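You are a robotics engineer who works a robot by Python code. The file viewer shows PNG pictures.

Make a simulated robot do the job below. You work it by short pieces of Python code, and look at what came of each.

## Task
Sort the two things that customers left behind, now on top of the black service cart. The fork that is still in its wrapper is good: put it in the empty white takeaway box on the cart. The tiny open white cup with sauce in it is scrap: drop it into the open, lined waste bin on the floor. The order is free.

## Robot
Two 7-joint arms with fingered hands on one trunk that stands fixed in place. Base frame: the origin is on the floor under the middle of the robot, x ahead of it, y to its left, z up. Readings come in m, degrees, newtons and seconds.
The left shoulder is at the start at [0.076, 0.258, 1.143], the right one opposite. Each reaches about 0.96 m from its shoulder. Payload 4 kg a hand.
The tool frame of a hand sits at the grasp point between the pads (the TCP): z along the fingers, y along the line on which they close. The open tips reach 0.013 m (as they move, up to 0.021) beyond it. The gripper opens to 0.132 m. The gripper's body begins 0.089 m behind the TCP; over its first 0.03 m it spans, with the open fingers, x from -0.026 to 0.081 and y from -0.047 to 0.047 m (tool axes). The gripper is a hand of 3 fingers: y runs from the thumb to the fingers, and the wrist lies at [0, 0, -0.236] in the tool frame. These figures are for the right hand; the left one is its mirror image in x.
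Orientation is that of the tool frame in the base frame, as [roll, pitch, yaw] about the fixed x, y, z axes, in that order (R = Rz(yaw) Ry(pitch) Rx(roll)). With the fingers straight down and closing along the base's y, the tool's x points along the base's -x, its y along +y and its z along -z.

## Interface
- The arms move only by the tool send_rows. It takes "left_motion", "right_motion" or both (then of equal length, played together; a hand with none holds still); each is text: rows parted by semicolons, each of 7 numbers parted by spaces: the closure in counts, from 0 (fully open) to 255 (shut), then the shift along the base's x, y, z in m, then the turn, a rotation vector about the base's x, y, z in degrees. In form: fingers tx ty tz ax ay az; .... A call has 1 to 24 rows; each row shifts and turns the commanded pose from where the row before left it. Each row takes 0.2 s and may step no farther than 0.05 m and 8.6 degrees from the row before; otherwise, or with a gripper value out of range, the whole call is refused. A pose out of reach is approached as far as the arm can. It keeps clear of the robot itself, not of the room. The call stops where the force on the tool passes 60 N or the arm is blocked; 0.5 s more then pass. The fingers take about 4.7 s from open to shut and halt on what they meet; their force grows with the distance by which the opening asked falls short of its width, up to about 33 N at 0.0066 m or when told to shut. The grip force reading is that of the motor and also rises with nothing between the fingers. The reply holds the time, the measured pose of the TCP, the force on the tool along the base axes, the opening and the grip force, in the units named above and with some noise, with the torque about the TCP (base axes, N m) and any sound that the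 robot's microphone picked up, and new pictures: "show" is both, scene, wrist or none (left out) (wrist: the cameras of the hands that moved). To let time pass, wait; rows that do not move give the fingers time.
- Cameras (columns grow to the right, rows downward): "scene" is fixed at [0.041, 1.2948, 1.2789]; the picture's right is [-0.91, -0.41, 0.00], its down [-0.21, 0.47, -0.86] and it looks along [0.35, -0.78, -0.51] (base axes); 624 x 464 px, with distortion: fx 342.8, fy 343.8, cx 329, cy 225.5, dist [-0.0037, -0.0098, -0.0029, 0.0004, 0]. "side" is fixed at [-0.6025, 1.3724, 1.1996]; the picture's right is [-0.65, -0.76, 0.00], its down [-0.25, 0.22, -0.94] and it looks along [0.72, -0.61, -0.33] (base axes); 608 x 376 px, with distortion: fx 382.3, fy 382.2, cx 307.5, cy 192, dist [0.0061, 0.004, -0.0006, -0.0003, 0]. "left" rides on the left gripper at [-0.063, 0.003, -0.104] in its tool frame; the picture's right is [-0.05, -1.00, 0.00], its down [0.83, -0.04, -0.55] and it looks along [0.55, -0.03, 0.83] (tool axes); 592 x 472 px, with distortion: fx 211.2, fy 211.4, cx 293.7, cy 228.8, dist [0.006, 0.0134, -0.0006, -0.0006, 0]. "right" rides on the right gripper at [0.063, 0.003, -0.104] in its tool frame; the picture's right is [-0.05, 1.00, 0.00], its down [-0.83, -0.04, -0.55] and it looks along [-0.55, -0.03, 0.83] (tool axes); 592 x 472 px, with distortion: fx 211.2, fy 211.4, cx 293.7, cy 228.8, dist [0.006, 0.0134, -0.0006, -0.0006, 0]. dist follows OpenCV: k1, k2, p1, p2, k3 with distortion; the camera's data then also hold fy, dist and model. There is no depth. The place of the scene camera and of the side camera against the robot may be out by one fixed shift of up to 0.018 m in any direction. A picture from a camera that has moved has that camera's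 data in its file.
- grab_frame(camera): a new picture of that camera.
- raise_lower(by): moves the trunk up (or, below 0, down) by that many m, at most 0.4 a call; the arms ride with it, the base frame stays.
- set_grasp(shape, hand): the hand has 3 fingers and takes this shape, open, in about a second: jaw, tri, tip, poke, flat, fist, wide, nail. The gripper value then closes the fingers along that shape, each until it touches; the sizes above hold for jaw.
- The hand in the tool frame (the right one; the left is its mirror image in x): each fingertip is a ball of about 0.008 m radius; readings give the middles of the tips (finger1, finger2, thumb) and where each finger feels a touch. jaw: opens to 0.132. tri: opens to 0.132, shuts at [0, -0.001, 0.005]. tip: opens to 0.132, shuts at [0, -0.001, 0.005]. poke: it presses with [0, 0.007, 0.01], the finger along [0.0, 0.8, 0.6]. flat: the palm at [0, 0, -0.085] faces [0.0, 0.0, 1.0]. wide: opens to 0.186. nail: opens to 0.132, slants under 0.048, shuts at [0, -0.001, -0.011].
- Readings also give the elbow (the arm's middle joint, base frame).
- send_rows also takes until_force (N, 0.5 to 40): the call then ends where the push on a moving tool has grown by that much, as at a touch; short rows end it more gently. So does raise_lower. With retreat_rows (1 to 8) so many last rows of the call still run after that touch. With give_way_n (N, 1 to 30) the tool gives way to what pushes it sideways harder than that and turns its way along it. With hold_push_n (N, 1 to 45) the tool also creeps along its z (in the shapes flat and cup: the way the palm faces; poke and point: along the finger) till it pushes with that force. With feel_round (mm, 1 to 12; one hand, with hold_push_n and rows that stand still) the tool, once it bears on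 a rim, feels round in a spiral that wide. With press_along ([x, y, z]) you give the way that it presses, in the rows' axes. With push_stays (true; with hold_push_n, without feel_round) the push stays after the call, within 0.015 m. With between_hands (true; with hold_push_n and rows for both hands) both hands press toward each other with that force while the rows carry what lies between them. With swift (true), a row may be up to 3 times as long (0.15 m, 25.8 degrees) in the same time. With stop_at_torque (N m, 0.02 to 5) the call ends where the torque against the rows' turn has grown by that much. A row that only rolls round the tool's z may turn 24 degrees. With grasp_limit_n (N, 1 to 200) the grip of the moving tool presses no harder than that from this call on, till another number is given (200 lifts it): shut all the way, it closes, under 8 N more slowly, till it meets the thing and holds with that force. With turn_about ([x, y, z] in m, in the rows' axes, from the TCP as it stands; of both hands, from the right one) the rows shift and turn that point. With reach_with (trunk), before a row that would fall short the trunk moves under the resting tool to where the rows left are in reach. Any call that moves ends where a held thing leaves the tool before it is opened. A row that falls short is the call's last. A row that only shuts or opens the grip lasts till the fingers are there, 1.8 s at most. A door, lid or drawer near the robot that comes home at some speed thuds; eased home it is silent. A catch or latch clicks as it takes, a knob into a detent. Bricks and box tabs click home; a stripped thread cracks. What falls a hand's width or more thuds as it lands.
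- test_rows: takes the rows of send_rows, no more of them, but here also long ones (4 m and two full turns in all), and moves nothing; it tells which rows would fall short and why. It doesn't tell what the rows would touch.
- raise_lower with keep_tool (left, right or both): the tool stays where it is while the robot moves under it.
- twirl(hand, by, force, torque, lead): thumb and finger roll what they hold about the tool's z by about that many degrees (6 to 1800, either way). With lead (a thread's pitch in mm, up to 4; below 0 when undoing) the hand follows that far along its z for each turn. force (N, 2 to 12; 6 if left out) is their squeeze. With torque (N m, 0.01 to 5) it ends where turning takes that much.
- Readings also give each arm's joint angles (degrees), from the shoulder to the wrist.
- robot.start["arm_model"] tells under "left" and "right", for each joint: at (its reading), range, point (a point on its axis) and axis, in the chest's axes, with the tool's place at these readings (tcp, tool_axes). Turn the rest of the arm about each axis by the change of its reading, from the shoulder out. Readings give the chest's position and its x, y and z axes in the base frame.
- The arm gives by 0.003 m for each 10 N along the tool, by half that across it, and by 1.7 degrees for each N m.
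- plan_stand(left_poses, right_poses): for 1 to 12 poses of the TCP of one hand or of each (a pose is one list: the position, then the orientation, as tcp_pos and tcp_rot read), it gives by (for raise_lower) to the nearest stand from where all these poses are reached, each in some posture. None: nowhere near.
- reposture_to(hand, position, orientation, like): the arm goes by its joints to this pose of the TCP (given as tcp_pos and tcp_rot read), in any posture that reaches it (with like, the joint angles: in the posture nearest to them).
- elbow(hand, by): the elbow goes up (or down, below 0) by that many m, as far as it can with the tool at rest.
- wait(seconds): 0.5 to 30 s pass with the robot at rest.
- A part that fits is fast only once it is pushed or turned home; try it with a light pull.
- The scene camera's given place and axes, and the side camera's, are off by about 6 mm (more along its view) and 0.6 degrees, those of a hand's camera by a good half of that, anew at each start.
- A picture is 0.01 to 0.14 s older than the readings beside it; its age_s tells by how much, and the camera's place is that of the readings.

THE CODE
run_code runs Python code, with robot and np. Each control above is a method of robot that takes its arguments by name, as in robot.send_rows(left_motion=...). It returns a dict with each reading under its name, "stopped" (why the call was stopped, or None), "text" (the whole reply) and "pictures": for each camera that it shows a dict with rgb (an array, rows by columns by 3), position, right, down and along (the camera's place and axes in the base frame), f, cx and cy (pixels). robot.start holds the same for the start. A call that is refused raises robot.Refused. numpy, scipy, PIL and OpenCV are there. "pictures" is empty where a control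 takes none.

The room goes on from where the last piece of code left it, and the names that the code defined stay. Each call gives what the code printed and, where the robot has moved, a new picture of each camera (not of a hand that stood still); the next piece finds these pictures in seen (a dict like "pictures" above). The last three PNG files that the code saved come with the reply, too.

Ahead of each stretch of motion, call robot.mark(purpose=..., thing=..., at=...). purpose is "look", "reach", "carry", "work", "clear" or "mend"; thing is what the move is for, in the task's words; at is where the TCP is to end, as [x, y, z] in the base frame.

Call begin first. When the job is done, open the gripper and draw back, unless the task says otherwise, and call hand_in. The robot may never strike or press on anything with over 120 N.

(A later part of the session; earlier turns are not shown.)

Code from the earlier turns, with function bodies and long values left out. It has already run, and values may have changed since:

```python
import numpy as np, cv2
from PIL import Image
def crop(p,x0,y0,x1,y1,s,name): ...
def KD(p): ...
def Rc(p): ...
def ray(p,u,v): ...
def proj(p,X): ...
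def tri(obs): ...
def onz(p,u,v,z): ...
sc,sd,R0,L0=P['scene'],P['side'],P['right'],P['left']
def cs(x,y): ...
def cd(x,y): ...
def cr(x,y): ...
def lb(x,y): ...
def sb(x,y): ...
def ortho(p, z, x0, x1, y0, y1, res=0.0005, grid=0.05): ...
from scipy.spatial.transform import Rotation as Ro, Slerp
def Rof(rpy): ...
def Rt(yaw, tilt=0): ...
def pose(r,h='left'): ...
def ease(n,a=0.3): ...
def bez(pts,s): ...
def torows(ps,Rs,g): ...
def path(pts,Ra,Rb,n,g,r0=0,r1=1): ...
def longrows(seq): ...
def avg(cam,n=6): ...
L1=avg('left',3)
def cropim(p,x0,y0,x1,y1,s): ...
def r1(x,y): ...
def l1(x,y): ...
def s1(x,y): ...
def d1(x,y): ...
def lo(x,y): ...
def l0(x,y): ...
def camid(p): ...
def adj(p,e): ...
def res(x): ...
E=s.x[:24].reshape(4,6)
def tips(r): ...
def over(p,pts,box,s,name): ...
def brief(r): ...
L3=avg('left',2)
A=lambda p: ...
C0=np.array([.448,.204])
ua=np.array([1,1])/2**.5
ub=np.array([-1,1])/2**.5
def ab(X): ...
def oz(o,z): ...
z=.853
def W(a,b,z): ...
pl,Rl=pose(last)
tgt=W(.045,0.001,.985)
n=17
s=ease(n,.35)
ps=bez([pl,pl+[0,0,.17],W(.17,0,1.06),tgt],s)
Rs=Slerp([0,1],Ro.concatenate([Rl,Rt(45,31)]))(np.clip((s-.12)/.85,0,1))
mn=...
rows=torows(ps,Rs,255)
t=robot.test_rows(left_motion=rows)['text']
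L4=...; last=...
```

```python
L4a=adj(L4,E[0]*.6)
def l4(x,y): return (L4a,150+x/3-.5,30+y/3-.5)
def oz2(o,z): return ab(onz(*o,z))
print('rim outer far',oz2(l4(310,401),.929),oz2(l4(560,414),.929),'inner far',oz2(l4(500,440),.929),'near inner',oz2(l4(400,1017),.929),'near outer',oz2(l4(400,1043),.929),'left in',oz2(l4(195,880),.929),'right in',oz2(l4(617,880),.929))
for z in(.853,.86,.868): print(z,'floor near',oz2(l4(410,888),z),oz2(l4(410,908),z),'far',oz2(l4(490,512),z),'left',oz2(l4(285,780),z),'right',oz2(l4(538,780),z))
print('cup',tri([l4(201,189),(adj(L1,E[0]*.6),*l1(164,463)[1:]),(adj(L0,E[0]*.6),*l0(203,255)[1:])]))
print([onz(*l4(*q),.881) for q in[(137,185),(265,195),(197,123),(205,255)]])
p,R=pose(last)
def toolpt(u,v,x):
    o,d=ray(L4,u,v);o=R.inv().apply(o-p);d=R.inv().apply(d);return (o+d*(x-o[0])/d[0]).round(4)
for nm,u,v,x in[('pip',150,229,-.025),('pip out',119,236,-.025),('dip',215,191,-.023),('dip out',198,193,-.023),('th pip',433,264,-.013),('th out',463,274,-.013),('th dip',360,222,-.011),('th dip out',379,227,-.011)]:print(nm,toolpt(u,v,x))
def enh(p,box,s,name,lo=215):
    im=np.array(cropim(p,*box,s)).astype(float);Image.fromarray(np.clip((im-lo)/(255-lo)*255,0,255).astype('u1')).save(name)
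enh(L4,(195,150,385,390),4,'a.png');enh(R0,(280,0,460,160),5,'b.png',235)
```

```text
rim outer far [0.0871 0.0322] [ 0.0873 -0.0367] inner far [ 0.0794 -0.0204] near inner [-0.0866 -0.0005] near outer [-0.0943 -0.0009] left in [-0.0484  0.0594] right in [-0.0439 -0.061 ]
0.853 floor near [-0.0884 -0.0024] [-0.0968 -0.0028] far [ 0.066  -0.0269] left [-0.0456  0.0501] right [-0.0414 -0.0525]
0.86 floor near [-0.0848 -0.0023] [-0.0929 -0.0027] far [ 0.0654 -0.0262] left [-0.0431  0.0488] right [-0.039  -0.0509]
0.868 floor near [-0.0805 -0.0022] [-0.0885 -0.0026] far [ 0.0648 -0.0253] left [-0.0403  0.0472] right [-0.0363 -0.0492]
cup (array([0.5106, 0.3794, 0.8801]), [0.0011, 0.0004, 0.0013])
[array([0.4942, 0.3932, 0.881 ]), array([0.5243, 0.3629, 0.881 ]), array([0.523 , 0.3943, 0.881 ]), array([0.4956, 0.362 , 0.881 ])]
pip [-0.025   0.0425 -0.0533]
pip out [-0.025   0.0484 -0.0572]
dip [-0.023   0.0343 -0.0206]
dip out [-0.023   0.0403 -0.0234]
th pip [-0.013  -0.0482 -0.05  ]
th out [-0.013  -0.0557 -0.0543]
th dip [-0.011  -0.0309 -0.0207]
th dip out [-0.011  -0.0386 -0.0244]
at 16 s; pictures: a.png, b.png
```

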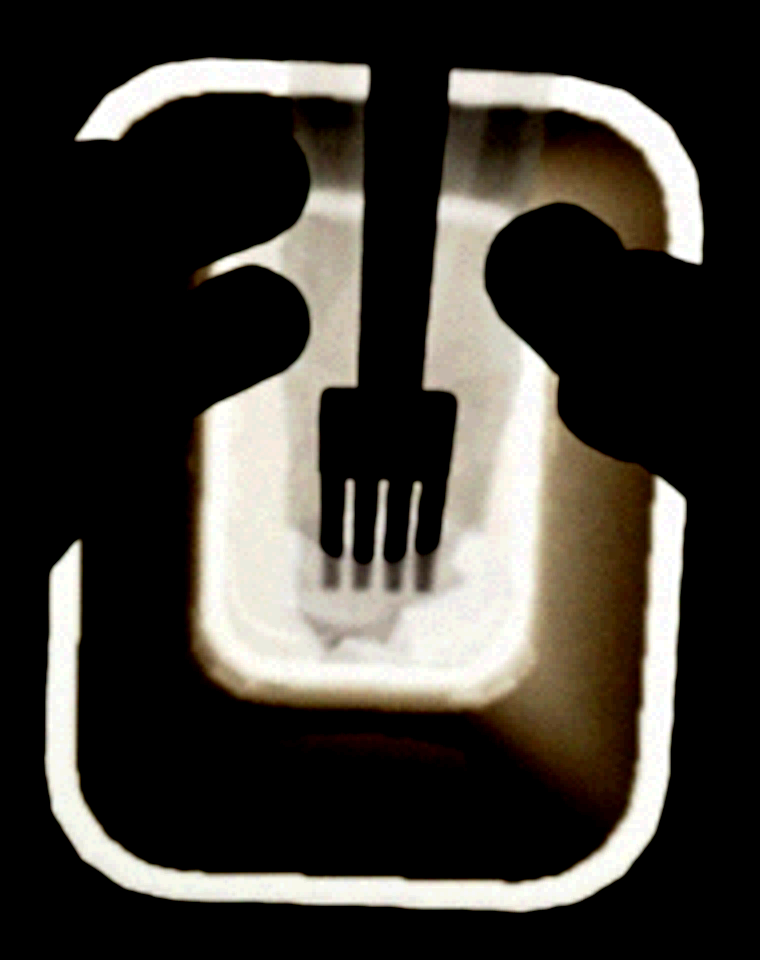

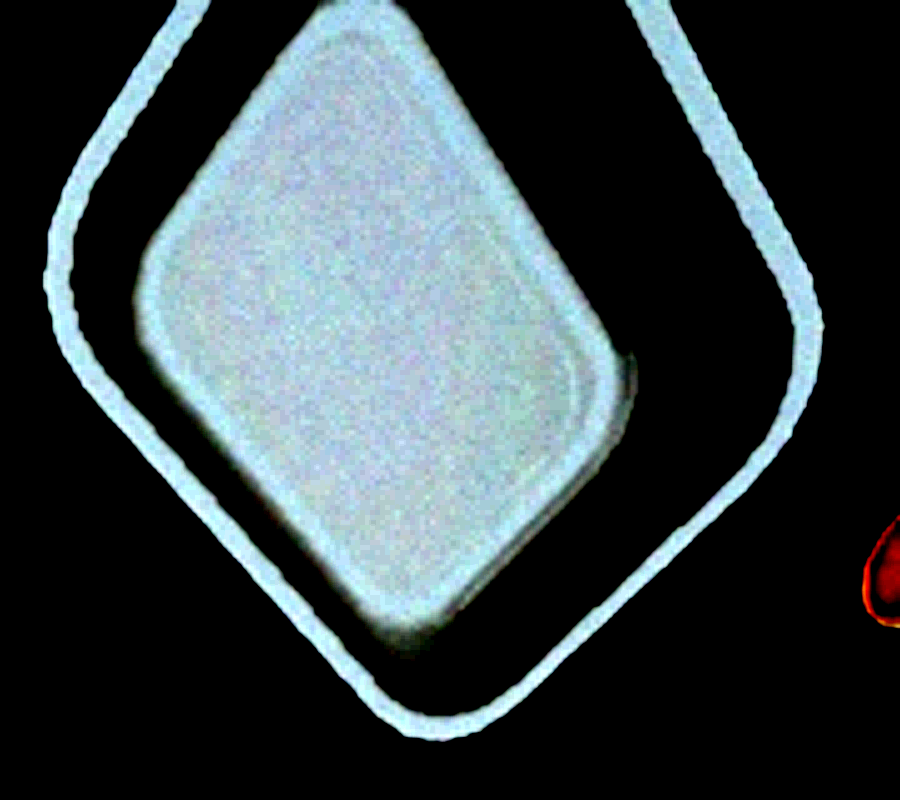

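```python
pl,Rl=pose(last)
robot.mark(purpose='carry',thing='fork in its wrapper',at=W(.019,.001,.923).round(4).tolist())
last=robot.send_rows(left_motion=path([pl,W(.024,.001,.96),W(.019,.001,.934)],Rl,Rt(45,28),6,255));brief(last)
print(ab(pose(last)[0]))
last=robot.send_rows(left_motion='; '.join(["255 0 0 -0.0015 0 0 0"]*9),until_force=0.8);brief(last)
L5=avg('left',2);sc2=avg('scene',2);sd2=avg('side',2)
crop(L5,150,30,450,380,3,'a.png');crop(sc2,280,70,440,190,6,'b.png');crop(sd2,300,70,420,160,8,'c.png')
```

```text
clock: 17.7
left_tcp_pos: [0.4603, 0.2182, 0.9321]
left_tcp_rot: [-179.7, 28.2, -135.0]
left_wrist_force: [0.1, -0.4, 0.7]
left_torque: [-0.02, -0.02, 0.0]
left_width: 0.0259
left_grip_force: 6.8
left_shape: jaw
left_fingertips: [[-0.0122, 0.0198, 0.0056], [0.011, 0.0203, 0.0043], [0.0002, -0.0236, 0.0028]]
left_touch: [[-0.0108, 0.0138, 0.0049], [0.0119, 0.0139, 0.0047], [0.0, -0.0161, 0.004]]
left_joint angles: [-38.1, 137.4, 53.0, 127.2, -96.1, 81.8, 33.1]
left_elbow: [0.2934, 0.4677, 1.2985]
left joints allow a turn about the tool's z of: [200.0, -140.0]
stopped: None
[0.0187 0.0013]
clock: 20.2
left_tcp_pos: [0.4593, 0.2165, 0.9216]
left_tcp_rot: [-179.6, 28.2, -135.0]
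left_wrist_force: [-1.1, -0.4, 0.5]
left_torque: [-0.05, 0.01, -0.02]
left_width: 0.0259
left_grip_force: 6.9
left_shape: jaw
left_fingertips: [[-0.0122, 0.0198, 0.0056], [0.011, 0.0203, 0.0043], [0.0002, -0.0236, 0.0028]]
left_touch: [[-0.0107, 0.0139, 0.0051], [0.0119, 0.0143, 0.0049], [0.0006, -0.0153, 0.0034]]
left_joint angles: [-39.0, 138.1, 52.2, 127.2, -97.2, 80.8, 34.2]
left_elbow: [0.2983, 0.4664, 1.297]
left joints allow a turn about the tool's z of: [200.0, -140.0]
stopped in row 9 (left hand): the force on the tool changed by as much as was asked; the commanded pose now lies on the row's line, as far along as the tool got
stopped: stopped in row 9 (left hand): the force on the tool changed by as much as was asked; the commanded pose now lies on the row's line, as far along as the tool got
at 20 s; pictures: scene, left, side, a.png, b.png, c.png
```

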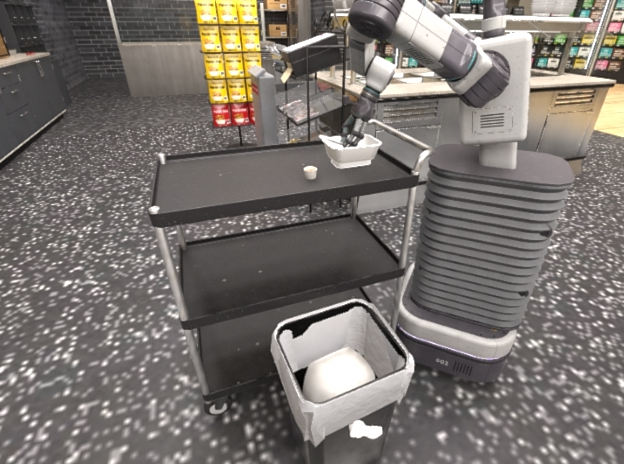

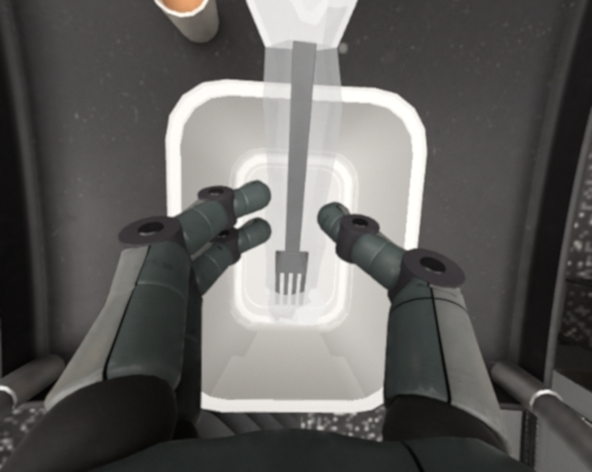

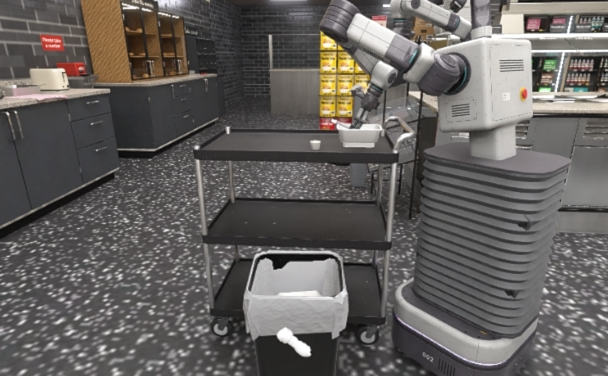

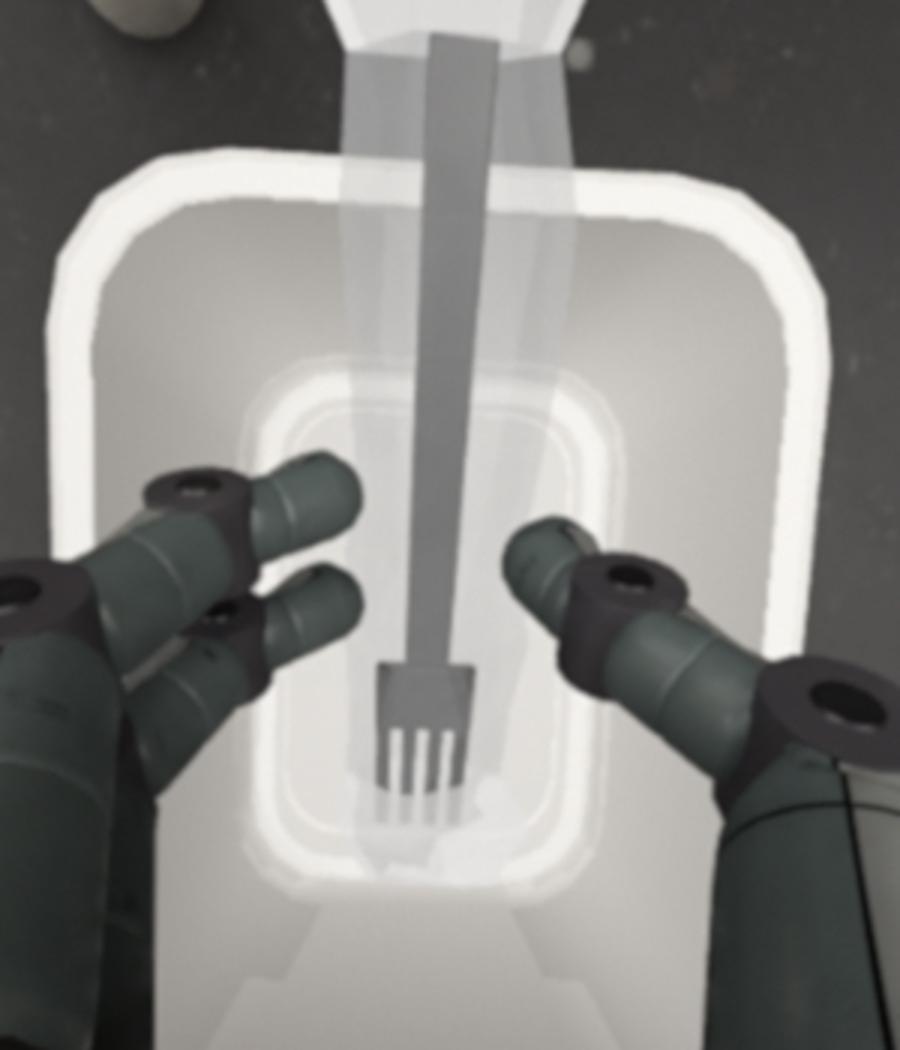

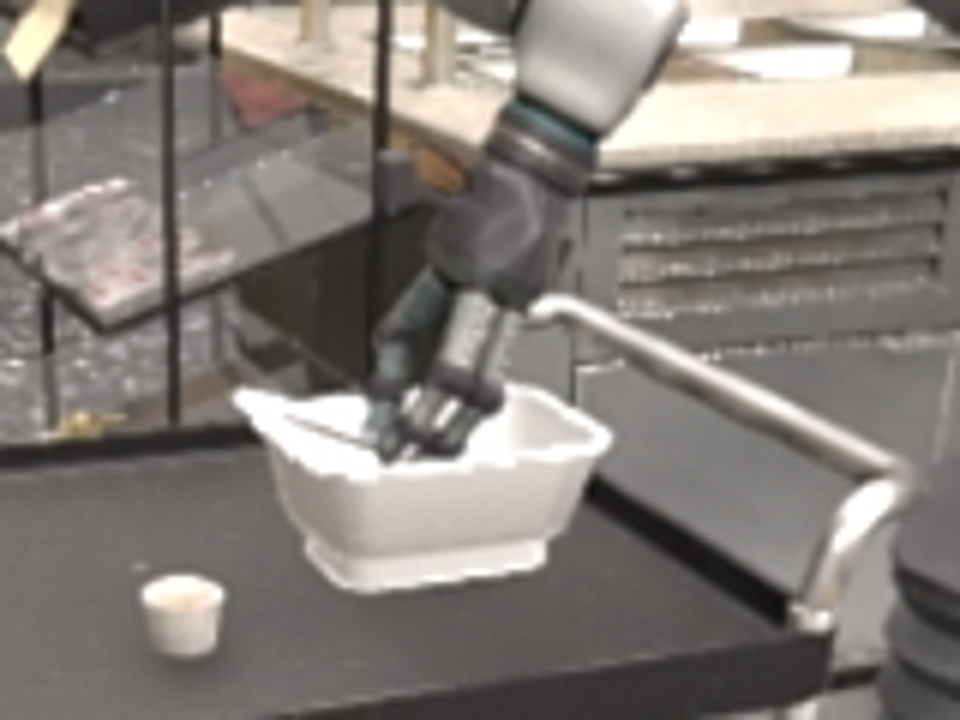

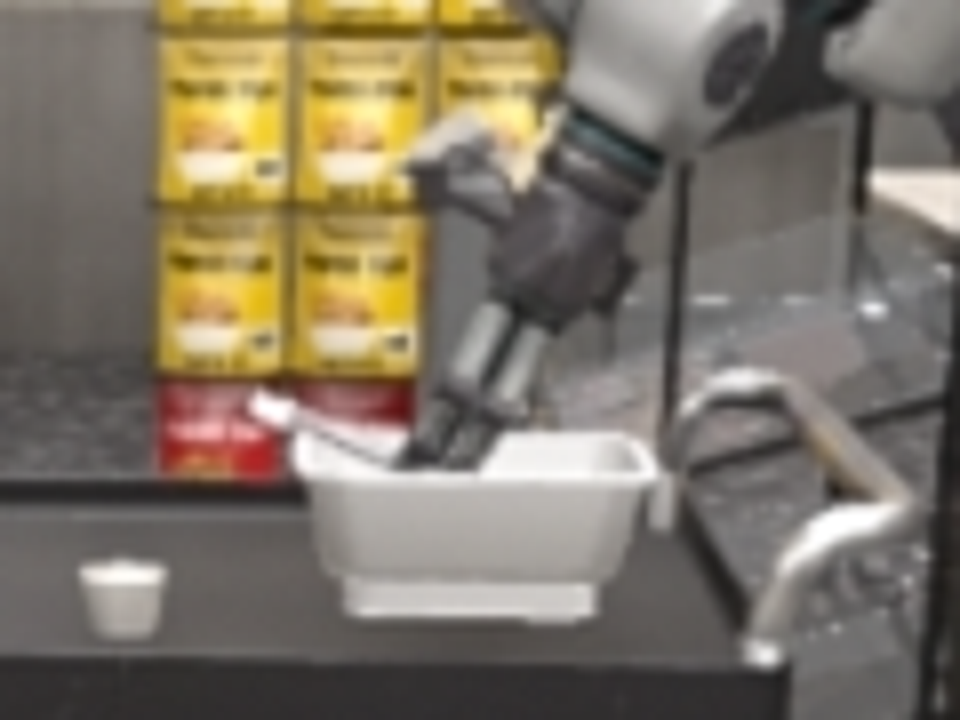

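```python
robot.mark(purpose='clear',thing='fork in its wrapper',at=W(.02,.005,.99).round(4).tolist())
last=robot.send_rows(left_motion="166 0 0 0 0 0 0");brief(last)
L6=avg('left',2);sc2=avg('scene',2);sd2=avg('side',2)
crop(L6,150,30,450,380,3,'a.png');crop(sd2,300,70,420,160,8,'c.png')
```

```text
clock: 21.6
left_tcp_pos: [0.4594, 0.2166, 0.9214]
left_tcp_rot: [-179.6, 28.3, -135.0]
left_wrist_force: [-0.7, -0.7, 0.1]
left_mean force: [0.14, -0.05, 0.0]
left_torque: [0.01, -0.04, -0.01]
left_width: 0.0447
left_grip_force: 0.1
left_shape: jaw
left_fingertips: [[-0.0114, 0.0312, 0.0066], [0.0113, 0.0311, 0.0052], [-0.0003, -0.0316, 0.0048]]
left_joint angles: [-39.0, 138.1, 52.2, 127.3, -97.2, 80.8, 34.2]
left_elbow: [0.2965, 0.4688, 1.2969]
left joints allow a turn about the tool's z of: [200.0, -140.0]
stopped: None
at 22 s; pictures: scene, left, side, a.png, c.png
```

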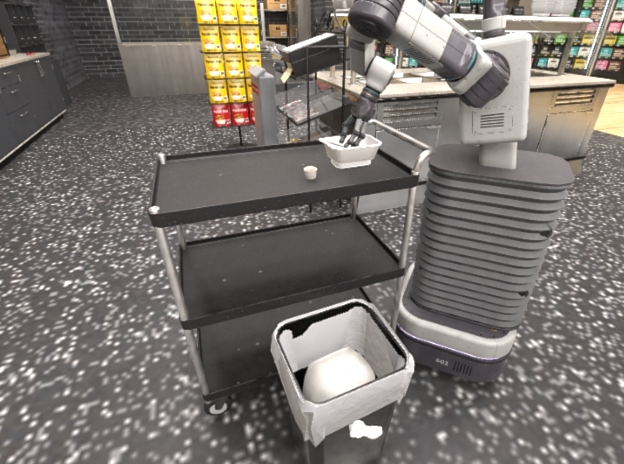

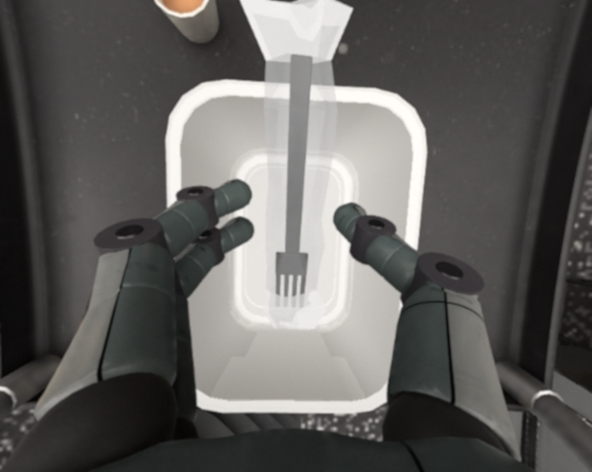

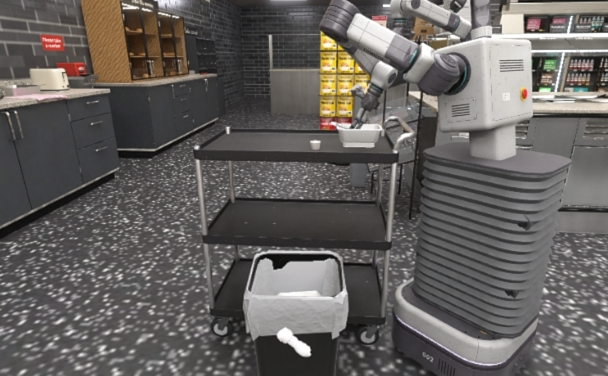

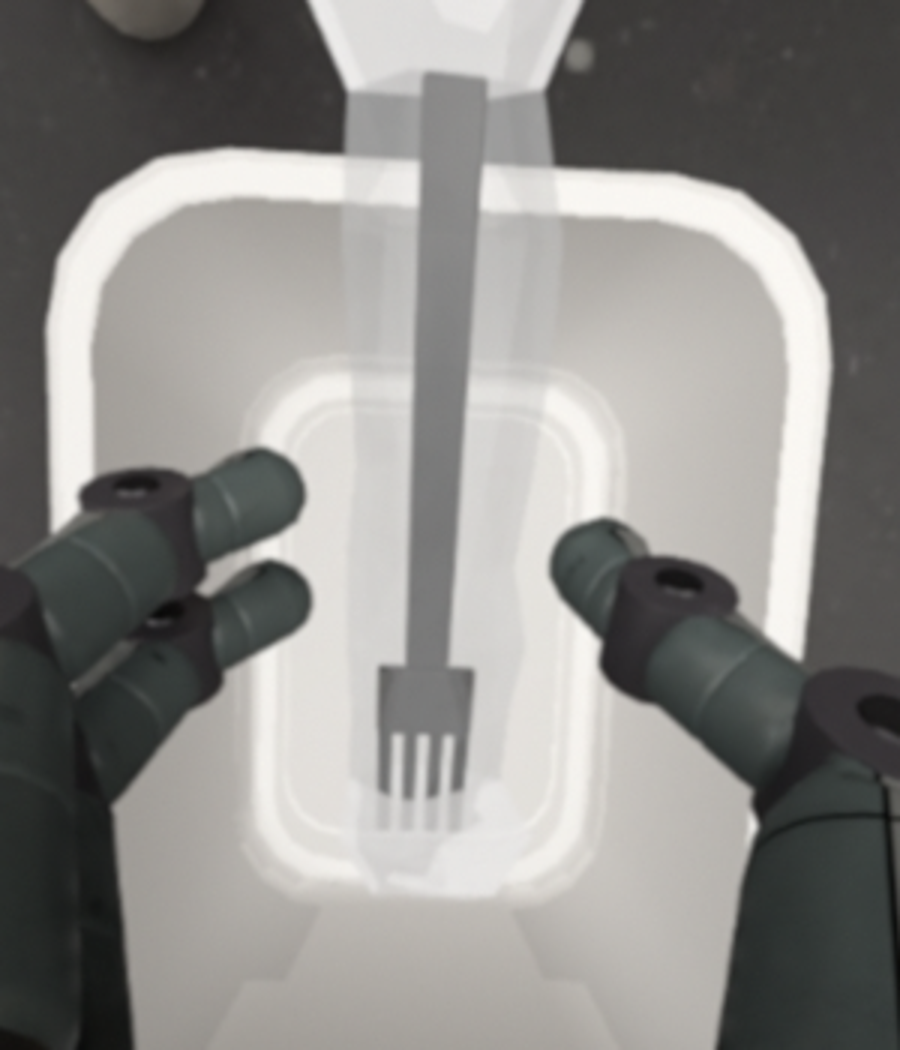

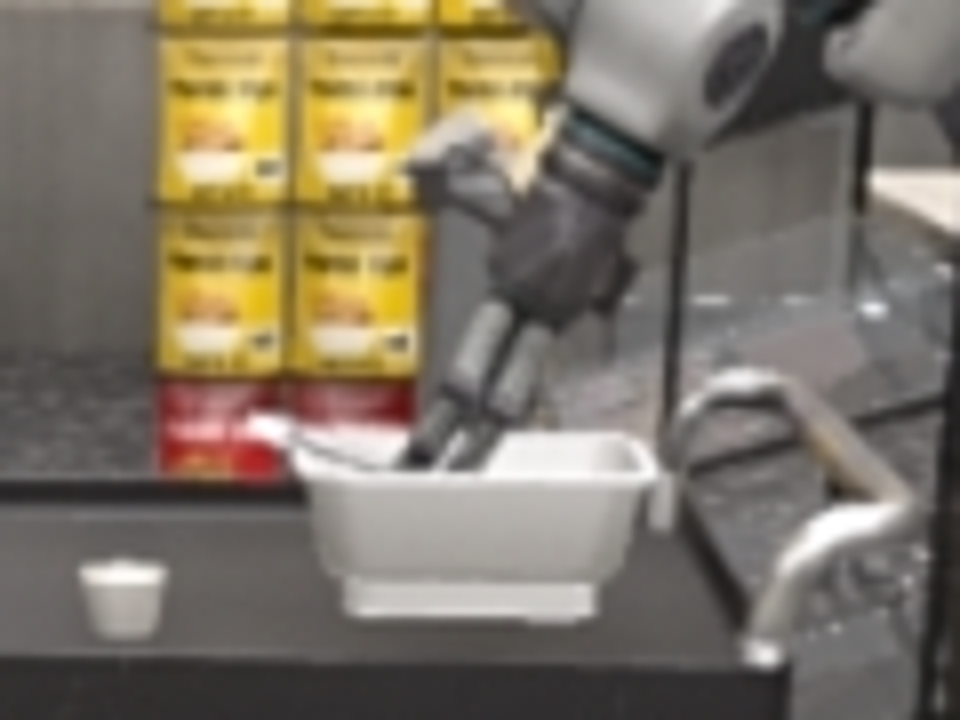

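```python
pl,Rl=pose(last)
cup=np.array([.5103,.379])
tgt=np.r_[cup,.912]
n=14;s=ease(n,.3);ps=bez([pl,W(.0,.001,1.03),np.r_[cup,1.05],tgt],s)
Rs=Slerp([0,1],Ro.concatenate([Rl,Rt(45,0)]))(np.clip((s-.1)/.7,0,1))
obs=np.array([W(.085,b,.929) for b in np.linspace(-.06,.06,13)]+[W(a,.068,.929) for a in np.linspace(-.08,.08,17)]+[W(.115,b,.947) for b in np.linspace(-.025,.025,6)])
cl=[]
for p,R in zip(ps,Rs):
    pts=p+R.apply([[x,y,z] for x in(-.014,.014) for y,z in((.04,.006),(-.04,.006),(.05,-.022),(-.05,-.022),(.055,-.055),(-.058,-.055))])
    cl.append(np.linalg.norm(pts[:,None]-obs[None],axis=2).min().round(3))
print(cl)
g=[166]*4+[150,135]+[125]*8
rows=torows(ps,Rs,g)
t=robot.test_rows(left_motion=rows)['text'];print(t)
if min(cl[3:])>.03 and t.startswith('every'):
    robot.mark(purpose='reach',thing='tiny white cup with sauce',at=[.5103,.379,.871])
    last=robot.send_rows(left_motion=rows);brief(last)
    L7=avg('left',3);L7a=adj(L7,E[0]*.6)
    Image.fromarray(ortho(L7a,0.881,0.45,0.57,0.32,0.44,0.00015,0.01)).save('a.png')
    sc2=avg('scene',2);sd2=avg('side',2)
    crop(sc2,270,90,410,195,7,'b.png');crop(sd2,285,85,405,165,8,'c.png')
```

```text
[np.float64(0.018), np.float64(0.021), np.float64(0.026), np.float64(0.03), np.float64(0.045), np.float64(0.059), np.float64(0.065), np.float64(0.06), np.float64(0.051), np.float64(0.039), np.float64(0.032), np.float64(0.036), np.float64(0.038), np.float64(0.039), np.float64(0.041)]
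every row is in reach
left fingertips at the last pose, as now bent (base frame): [[0.496, 0.411, 0.906], [0.479, 0.394, 0.907], [0.532, 0.358, 0.908]]
at 22 s; pictures: scene, side
```

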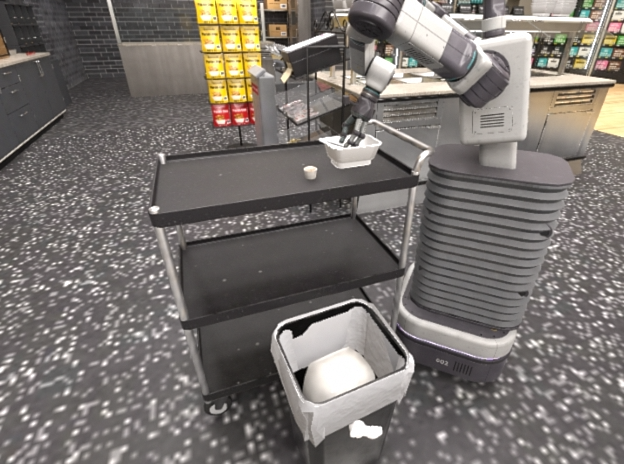

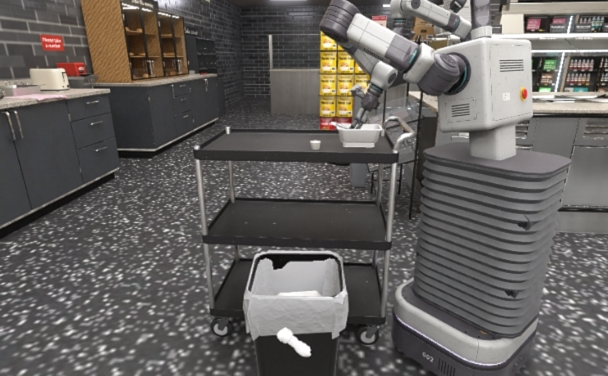

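```python
ps=bez([pl,W(.0,.001,1.04),np.r_[cup+.008*ua+.005*ub,1.07],tgt],s)
cl=[]
for p,R in zip(ps,Rs):
    pts=p+R.apply([[x,y,z] for x in(-.014,.014) for y,z in((.04,.006),(-.04,.006),(.05,-.022),(-.05,-.022),(.055,-.055),(-.058,-.055))])
    cl.append(float(np.linalg.norm(pts[:,None]-obs[None],axis=2).min().round(3)))
print(cl)
rows=torows(ps,Rs,g)
if min(cl[4:])>.03:
    robot.mark(purpose='reach',thing='tiny white cup with sauce',at=[.5103,.379,.871])
    last=robot.send_rows(left_motion=rows);brief(last)
    L7=avg('left',3);L7a=adj(L7,E[0]*.6)
    Image.fromarray(ortho(L7a,0.881,0.45,0.57,0.32,0.44,0.00015,0.01)).save('a.png')
    sc2=avg('scene',2);sd2=avg('side',2)
    crop(sc2,270,90,410,195,7,'b.png');crop(sd2,285,85,405,165,8,'c.png')
```

```text
[0.018, 0.021, 0.026, 0.032, 0.049, 0.066, 0.074, 0.071, 0.061, 0.049, 0.039, 0.039, 0.04, 0.04, 0.041]
clock: 25.6
left_tcp_pos: [0.5097, 0.3804, 0.9119]
left_tcp_rot: [179.7, -0.1, -135.1]
left_wrist_force: [0.4, 0.0, -1.0]
left_torque: [0.01, -0.01, -0.03]
left_width: 0.0669
left_grip_force: 0.0
left_shape: jaw
left_fingertips: [[-0.0117, 0.0404, 0.006], [0.0124, 0.0409, 0.005], [0.0002, -0.0424, 0.0037]]
left_joint angles: [-40.0, 108.3, 46.6, 103.1, -80.5, 81.5, -18.8]
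left_elbow: [0.1897, 0.5735, 1.2055]
left joints allow a turn about the tool's z of: [150.0, -190.0]
stopped: None
at 26 s; pictures: scene, left, side, a.png, b.png, c.png
```

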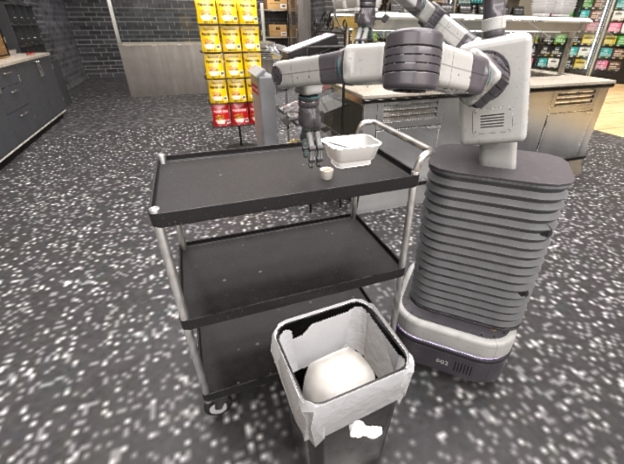

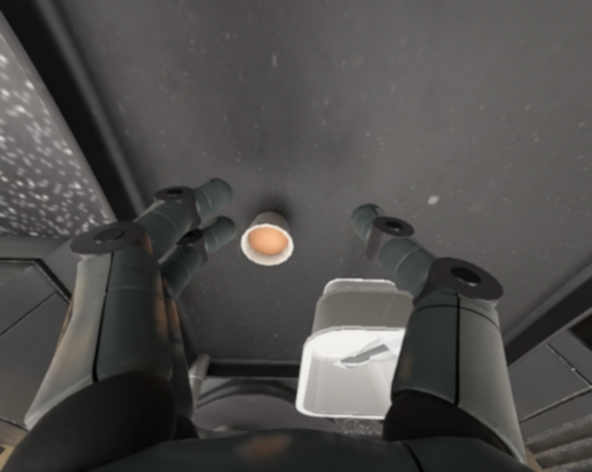

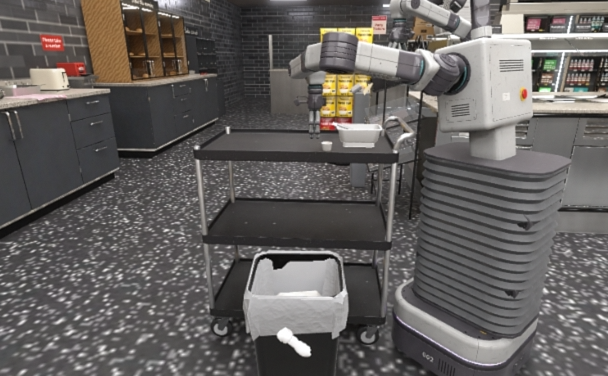

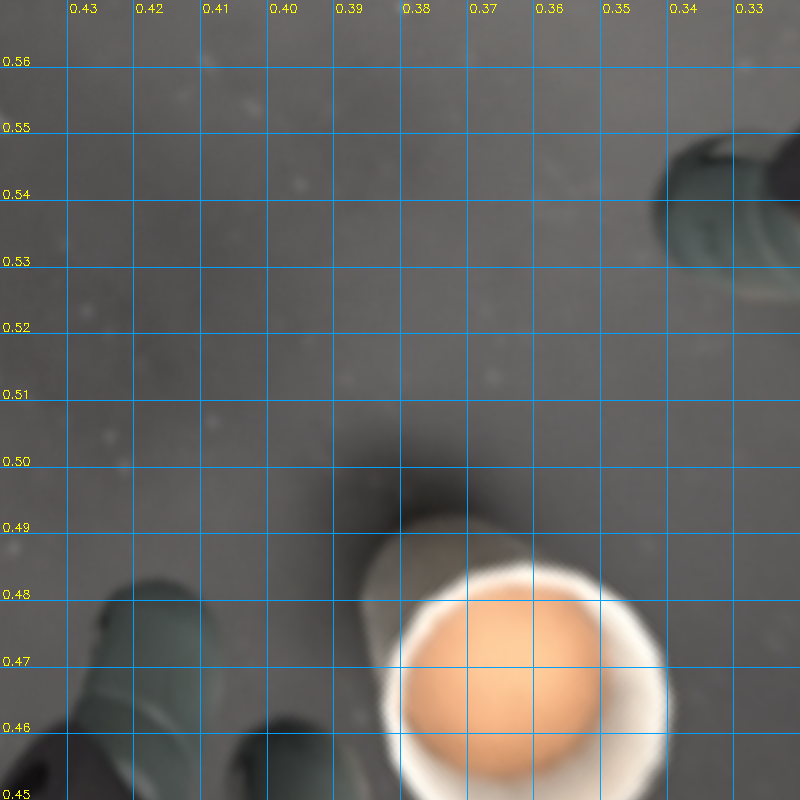

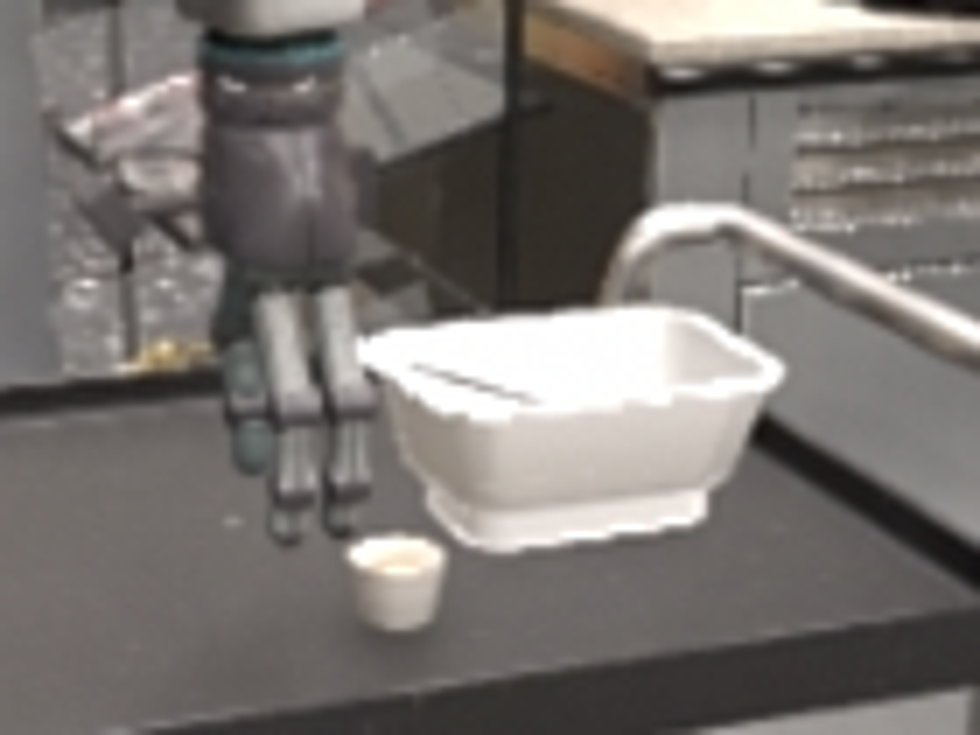

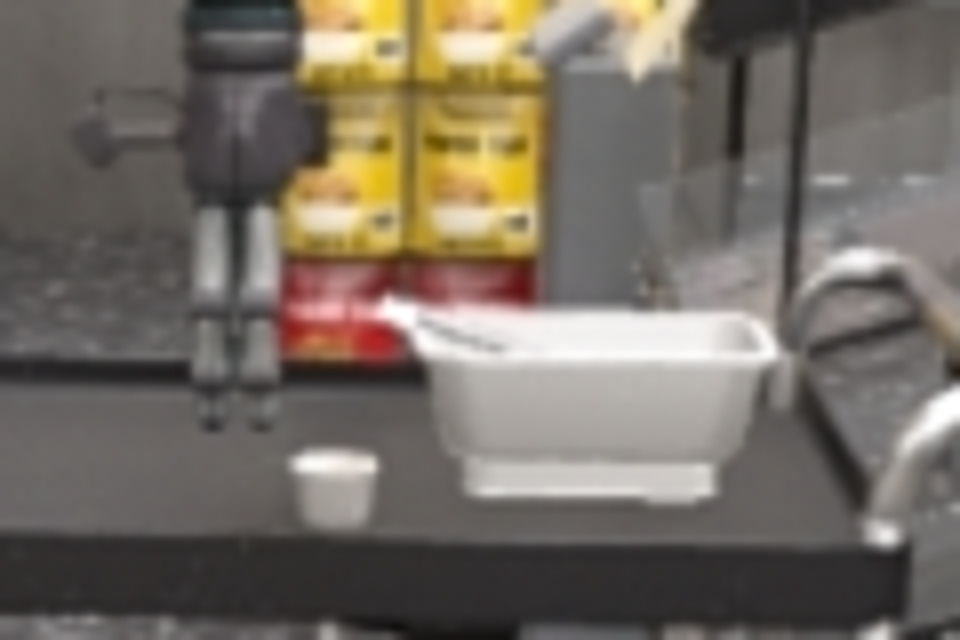

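```python
L8=avg('left',3);L8a=adj(L8,E[0]*.6)
Image.fromarray(ortho(L8a,0.881,0.40,0.52,0.30,0.42,0.00015,0.01)).save('a.png')
print(tri([(L8a,267.3,243.5),(adj(sc2,E[2]),270+397/7-.5,90+554/7-.5),(adj(sd2,E[3]),285+335/8-.5,85+461/8-.5)]))
cup=np.array([.464,.361])
obs=np.array([W(.085,b,z) for b in np.linspace(-.06,.05,12) for z in(.929,.9)]+[W(a,.068,z) for a in np.linspace(-.08,.07,16) for z in(.929,.9)]+[W(.115,b,.943) for b in np.linspace(-.025,.025,6)])
def handpts(p,R):
    return p+R.apply([[x,y,z] for x in(-.014,.014) for y,z in((.042,.006),(.052,-.022),(.055,-.055),(.045,-.09))]+[[0,-y,z] for y,z in((.042,.006),(.052,-.022),(.06,-.055),(.05,-.075),(.045,-.09))])
for yaw in(45,60,75,85,95):
    print(yaw,min(np.linalg.norm(handpts(np.r_[cup,z],Rt(yaw))[:,None]-obs[None],axis=2).min().round(3) for z in(.872,.89,.91)))
print(robot.test_rows(left_motion=longrows([pose(last),(np.r_[cup,.905],Rt(80)),(np.r_[cup,.872],Rt(80)),(np.r_[cup,.95],Rt(80)),([.287,.667,.93],Rt(80)),([.287,.667,.42],Rt(80))]))['text'])
```

```text
(array([0.4635, 0.3606, 0.8805]), [0.0019, 0.0015, 0.0008])
45 0.017
60 0.028
75 0.044
85 0.054
95 0.049
every row is in reach
left fingertips at the last pose, as now bent (base frame): [[0.249, 0.687, 0.414], [0.245, 0.663, 0.415], [0.329, 0.66, 0.416]]
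at 26 s; pictures: scene, side, a.png
```

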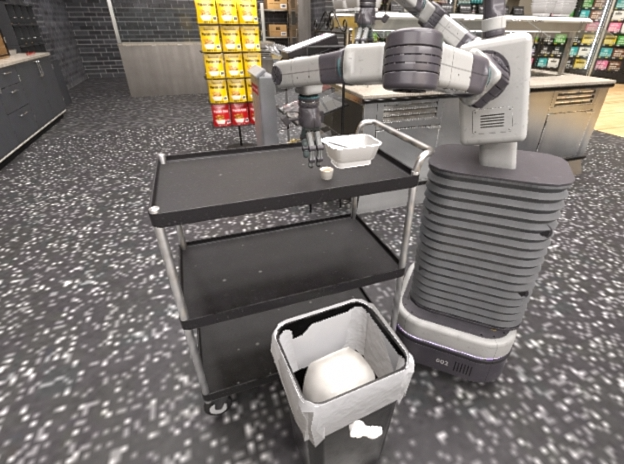

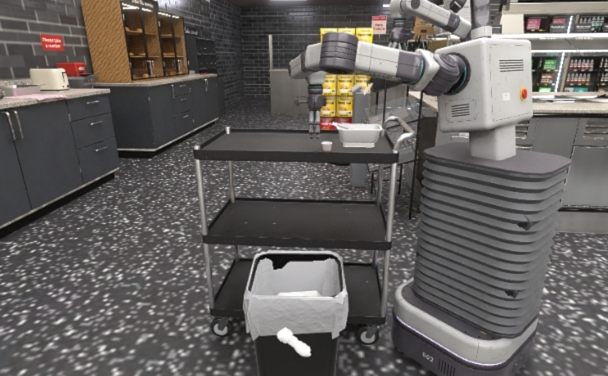

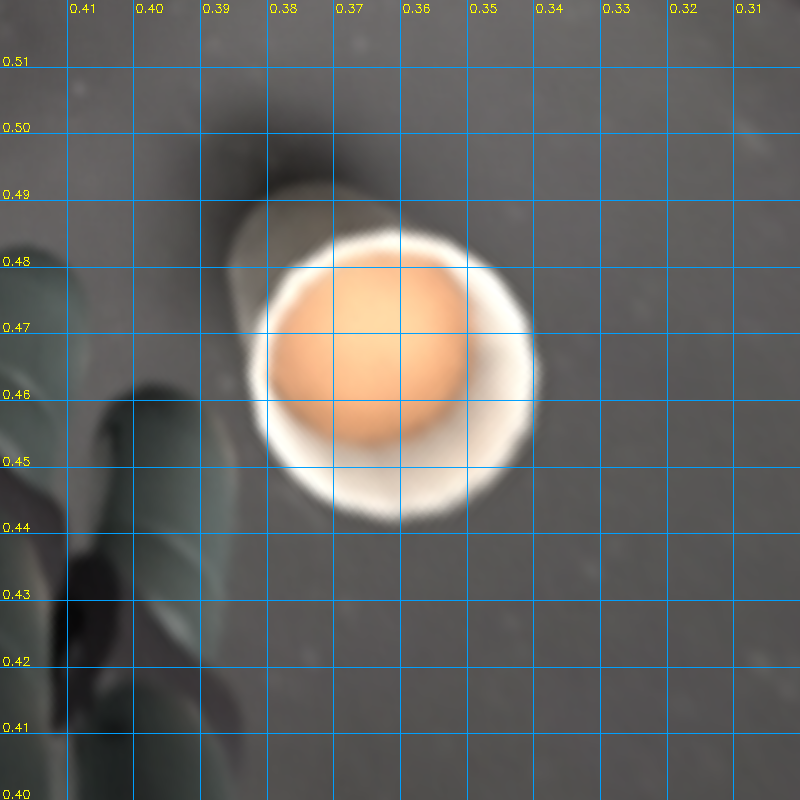

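```python
pl,Rl=pose(last)
n=7;s=ease(n);ps=bez([pl,np.r_[cup,.906]],s);Rs=Slerp([0,1],Ro.concatenate([Rl,Rt(80)]))(s)
cl=[float(np.linalg.norm(handpts(p,R)[:,None]-obs[None],axis=2).min().round(3)) for p,R in zip(ps,Rs)];print(cl)
assert min(cl)>.028
robot.mark(purpose='reach',thing='tiny white cup with sauce',at=[.464,.361,.872])
last=robot.send_rows(left_motion=torows(ps,Rs,125));brief(last)
L9=avg('left',3);L9a=adj(L9,E[0]*.6)
Image.fromarray(ortho(L9a,0.881,0.40,0.52,0.30,0.42,0.00015,0.01)).save('a.png');print(tips(last))
```

```text
[0.054, 0.053, 0.052, 0.051, 0.05, 0.05, 0.051, 0.051]
clock: 27.6
left_tcp_pos: [0.4635, 0.3621, 0.9075]
left_tcp_rot: [-179.9, -0.2, -100.2]
left_wrist_force: [0.1, -1.9, -0.5]
left_torque: [-0.03, 0.0, 0.0]
left_width: 0.0669
left_grip_force: 0.0
left_shape: jaw
left_fingertips: [[-0.0117, 0.0404, 0.006], [0.0124, 0.0409, 0.005], [0.0002, -0.0424, 0.0037]]
left_joint angles: [-35.2, 102.7, 43.3, 113.2, -83.7, 82.4, 21.7]
left_elbow: [0.1593, 0.5833, 1.1915]
left joints allow a turn about the tool's z of: [190.0, -150.0]
stopped: None
[[0.42581699 0.38074652 0.90138869]
 [0.42105608 0.35711984 0.90247194]
 [0.50519853 0.35438118 0.90387473]]
at 28 s; pictures: scene, left, side, a.png
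```

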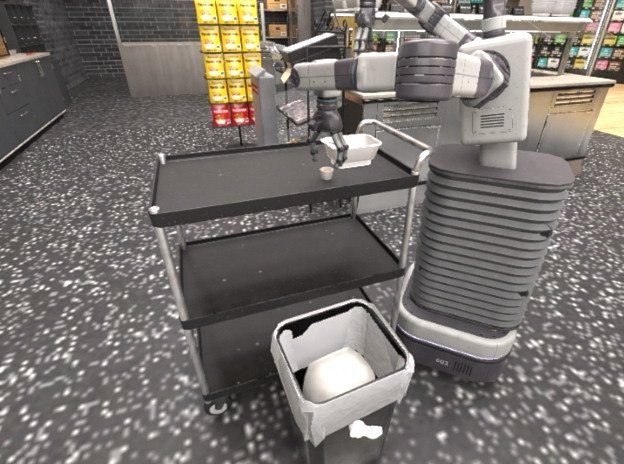

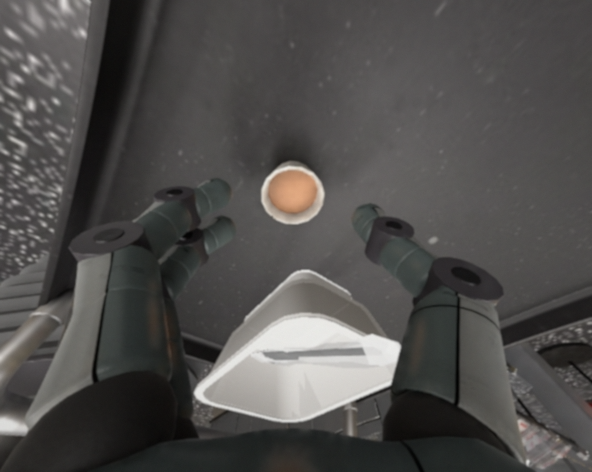

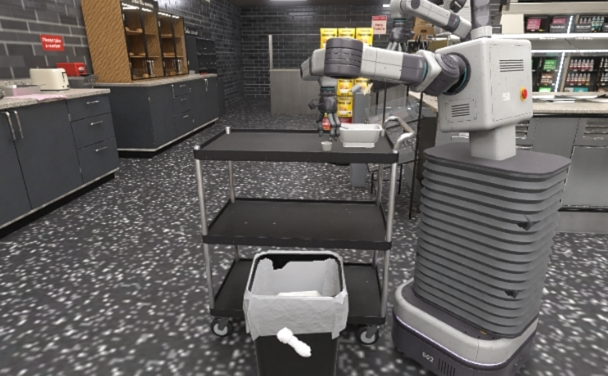

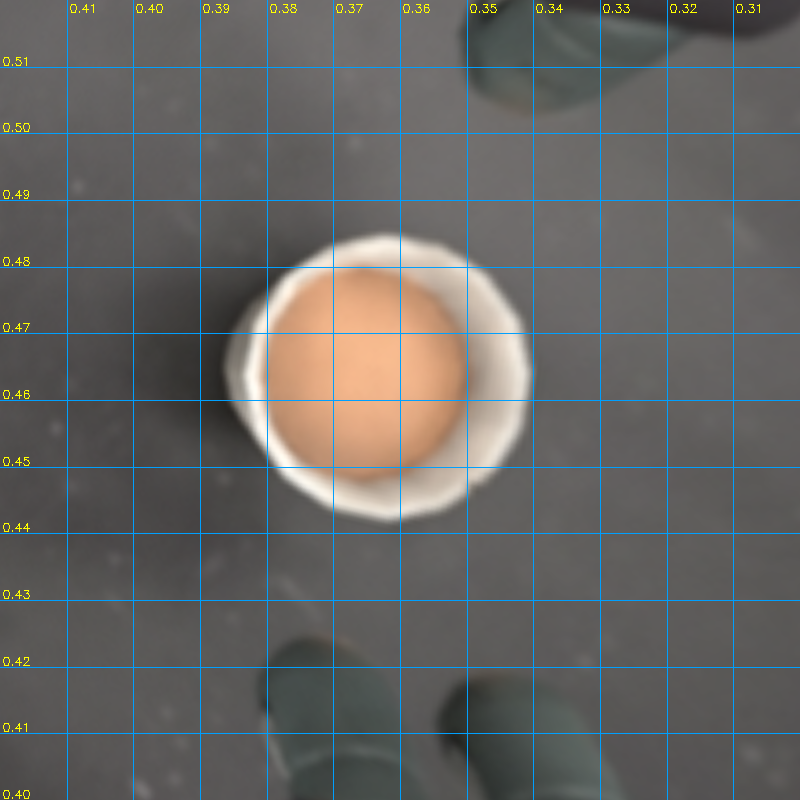

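```python
pl,Rl=pose(last)
last=robot.send_rows(left_motion=path([pl,[.4635,.3615,.8725]],Rl,Rl,4,[125,128,132,135]));brief(last)
last=robot.send_rows(left_motion="255 0 0 0 0 0 0",grasp_limit_n=4);brief(last)
L10=avg('left',2);crop(L10,170,110,420,330,4,'a.png')
sc2=avg('scene',2);crop(sc2,280,110,400,195,8,'b.png')
```

```text
clock: 28.7
left_tcp_pos: [0.4632, 0.36, 0.8705]
left_tcp_rot: [-180.0, -0.2, -100.2]
left_wrist_force: [0.0, 0.2, -0.1]
left_torque: [-0.03, 0.04, 0.03]
left_width: 0.0623
left_grip_force: 0.0
left_shape: jaw
left_fingertips: [[-0.0123, 0.0385, 0.0053], [0.0118, 0.0391, 0.005], [0.0, -0.0402, 0.004]]
left_joint angles: [-40.5, 103.1, 43.6, 112.9, -86.2, 78.2, 22.1]
left_elbow: [0.1658, 0.5859, 1.1852]
left joints allow a turn about the tool's z of: [190.0, -150.0]
stopped: None
clock: 30.5
left_tcp_pos: [0.4633, 0.3599, 0.8709]
left_tcp_rot: [-180.0, -0.2, -100.2]
left_wrist_force: [1.1, 0.5, -0.2]
left_mean force: [0.04, -0.09, -0.07]
left_torque: [-0.02, 0.03, -0.01]
left_width: 0.0284
left_grip_force: 4.5
left_shape: jaw
left_fingertips: [[-0.0124, 0.0248, 0.0059], [0.012, 0.022, 0.0054], [0.0003, -0.0236, 0.0038]]
left_touch: [[-0.0105, 0.0177, 0.0038], [0.007, 0.0173, 0.0041], [-0.0015, -0.016, 0.0032]]
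left_joint angles: [-40.4, 103.1, 43.6, 112.9, -86.1, 78.2, 22.1]
left_elbow: [0.1658, 0.5859, 1.1852]
left joints allow a turn about the tool's z of: [190.0, -150.0]
stopped: None
at 31 s; pictures: scene, left, side, a.png, b.png
```

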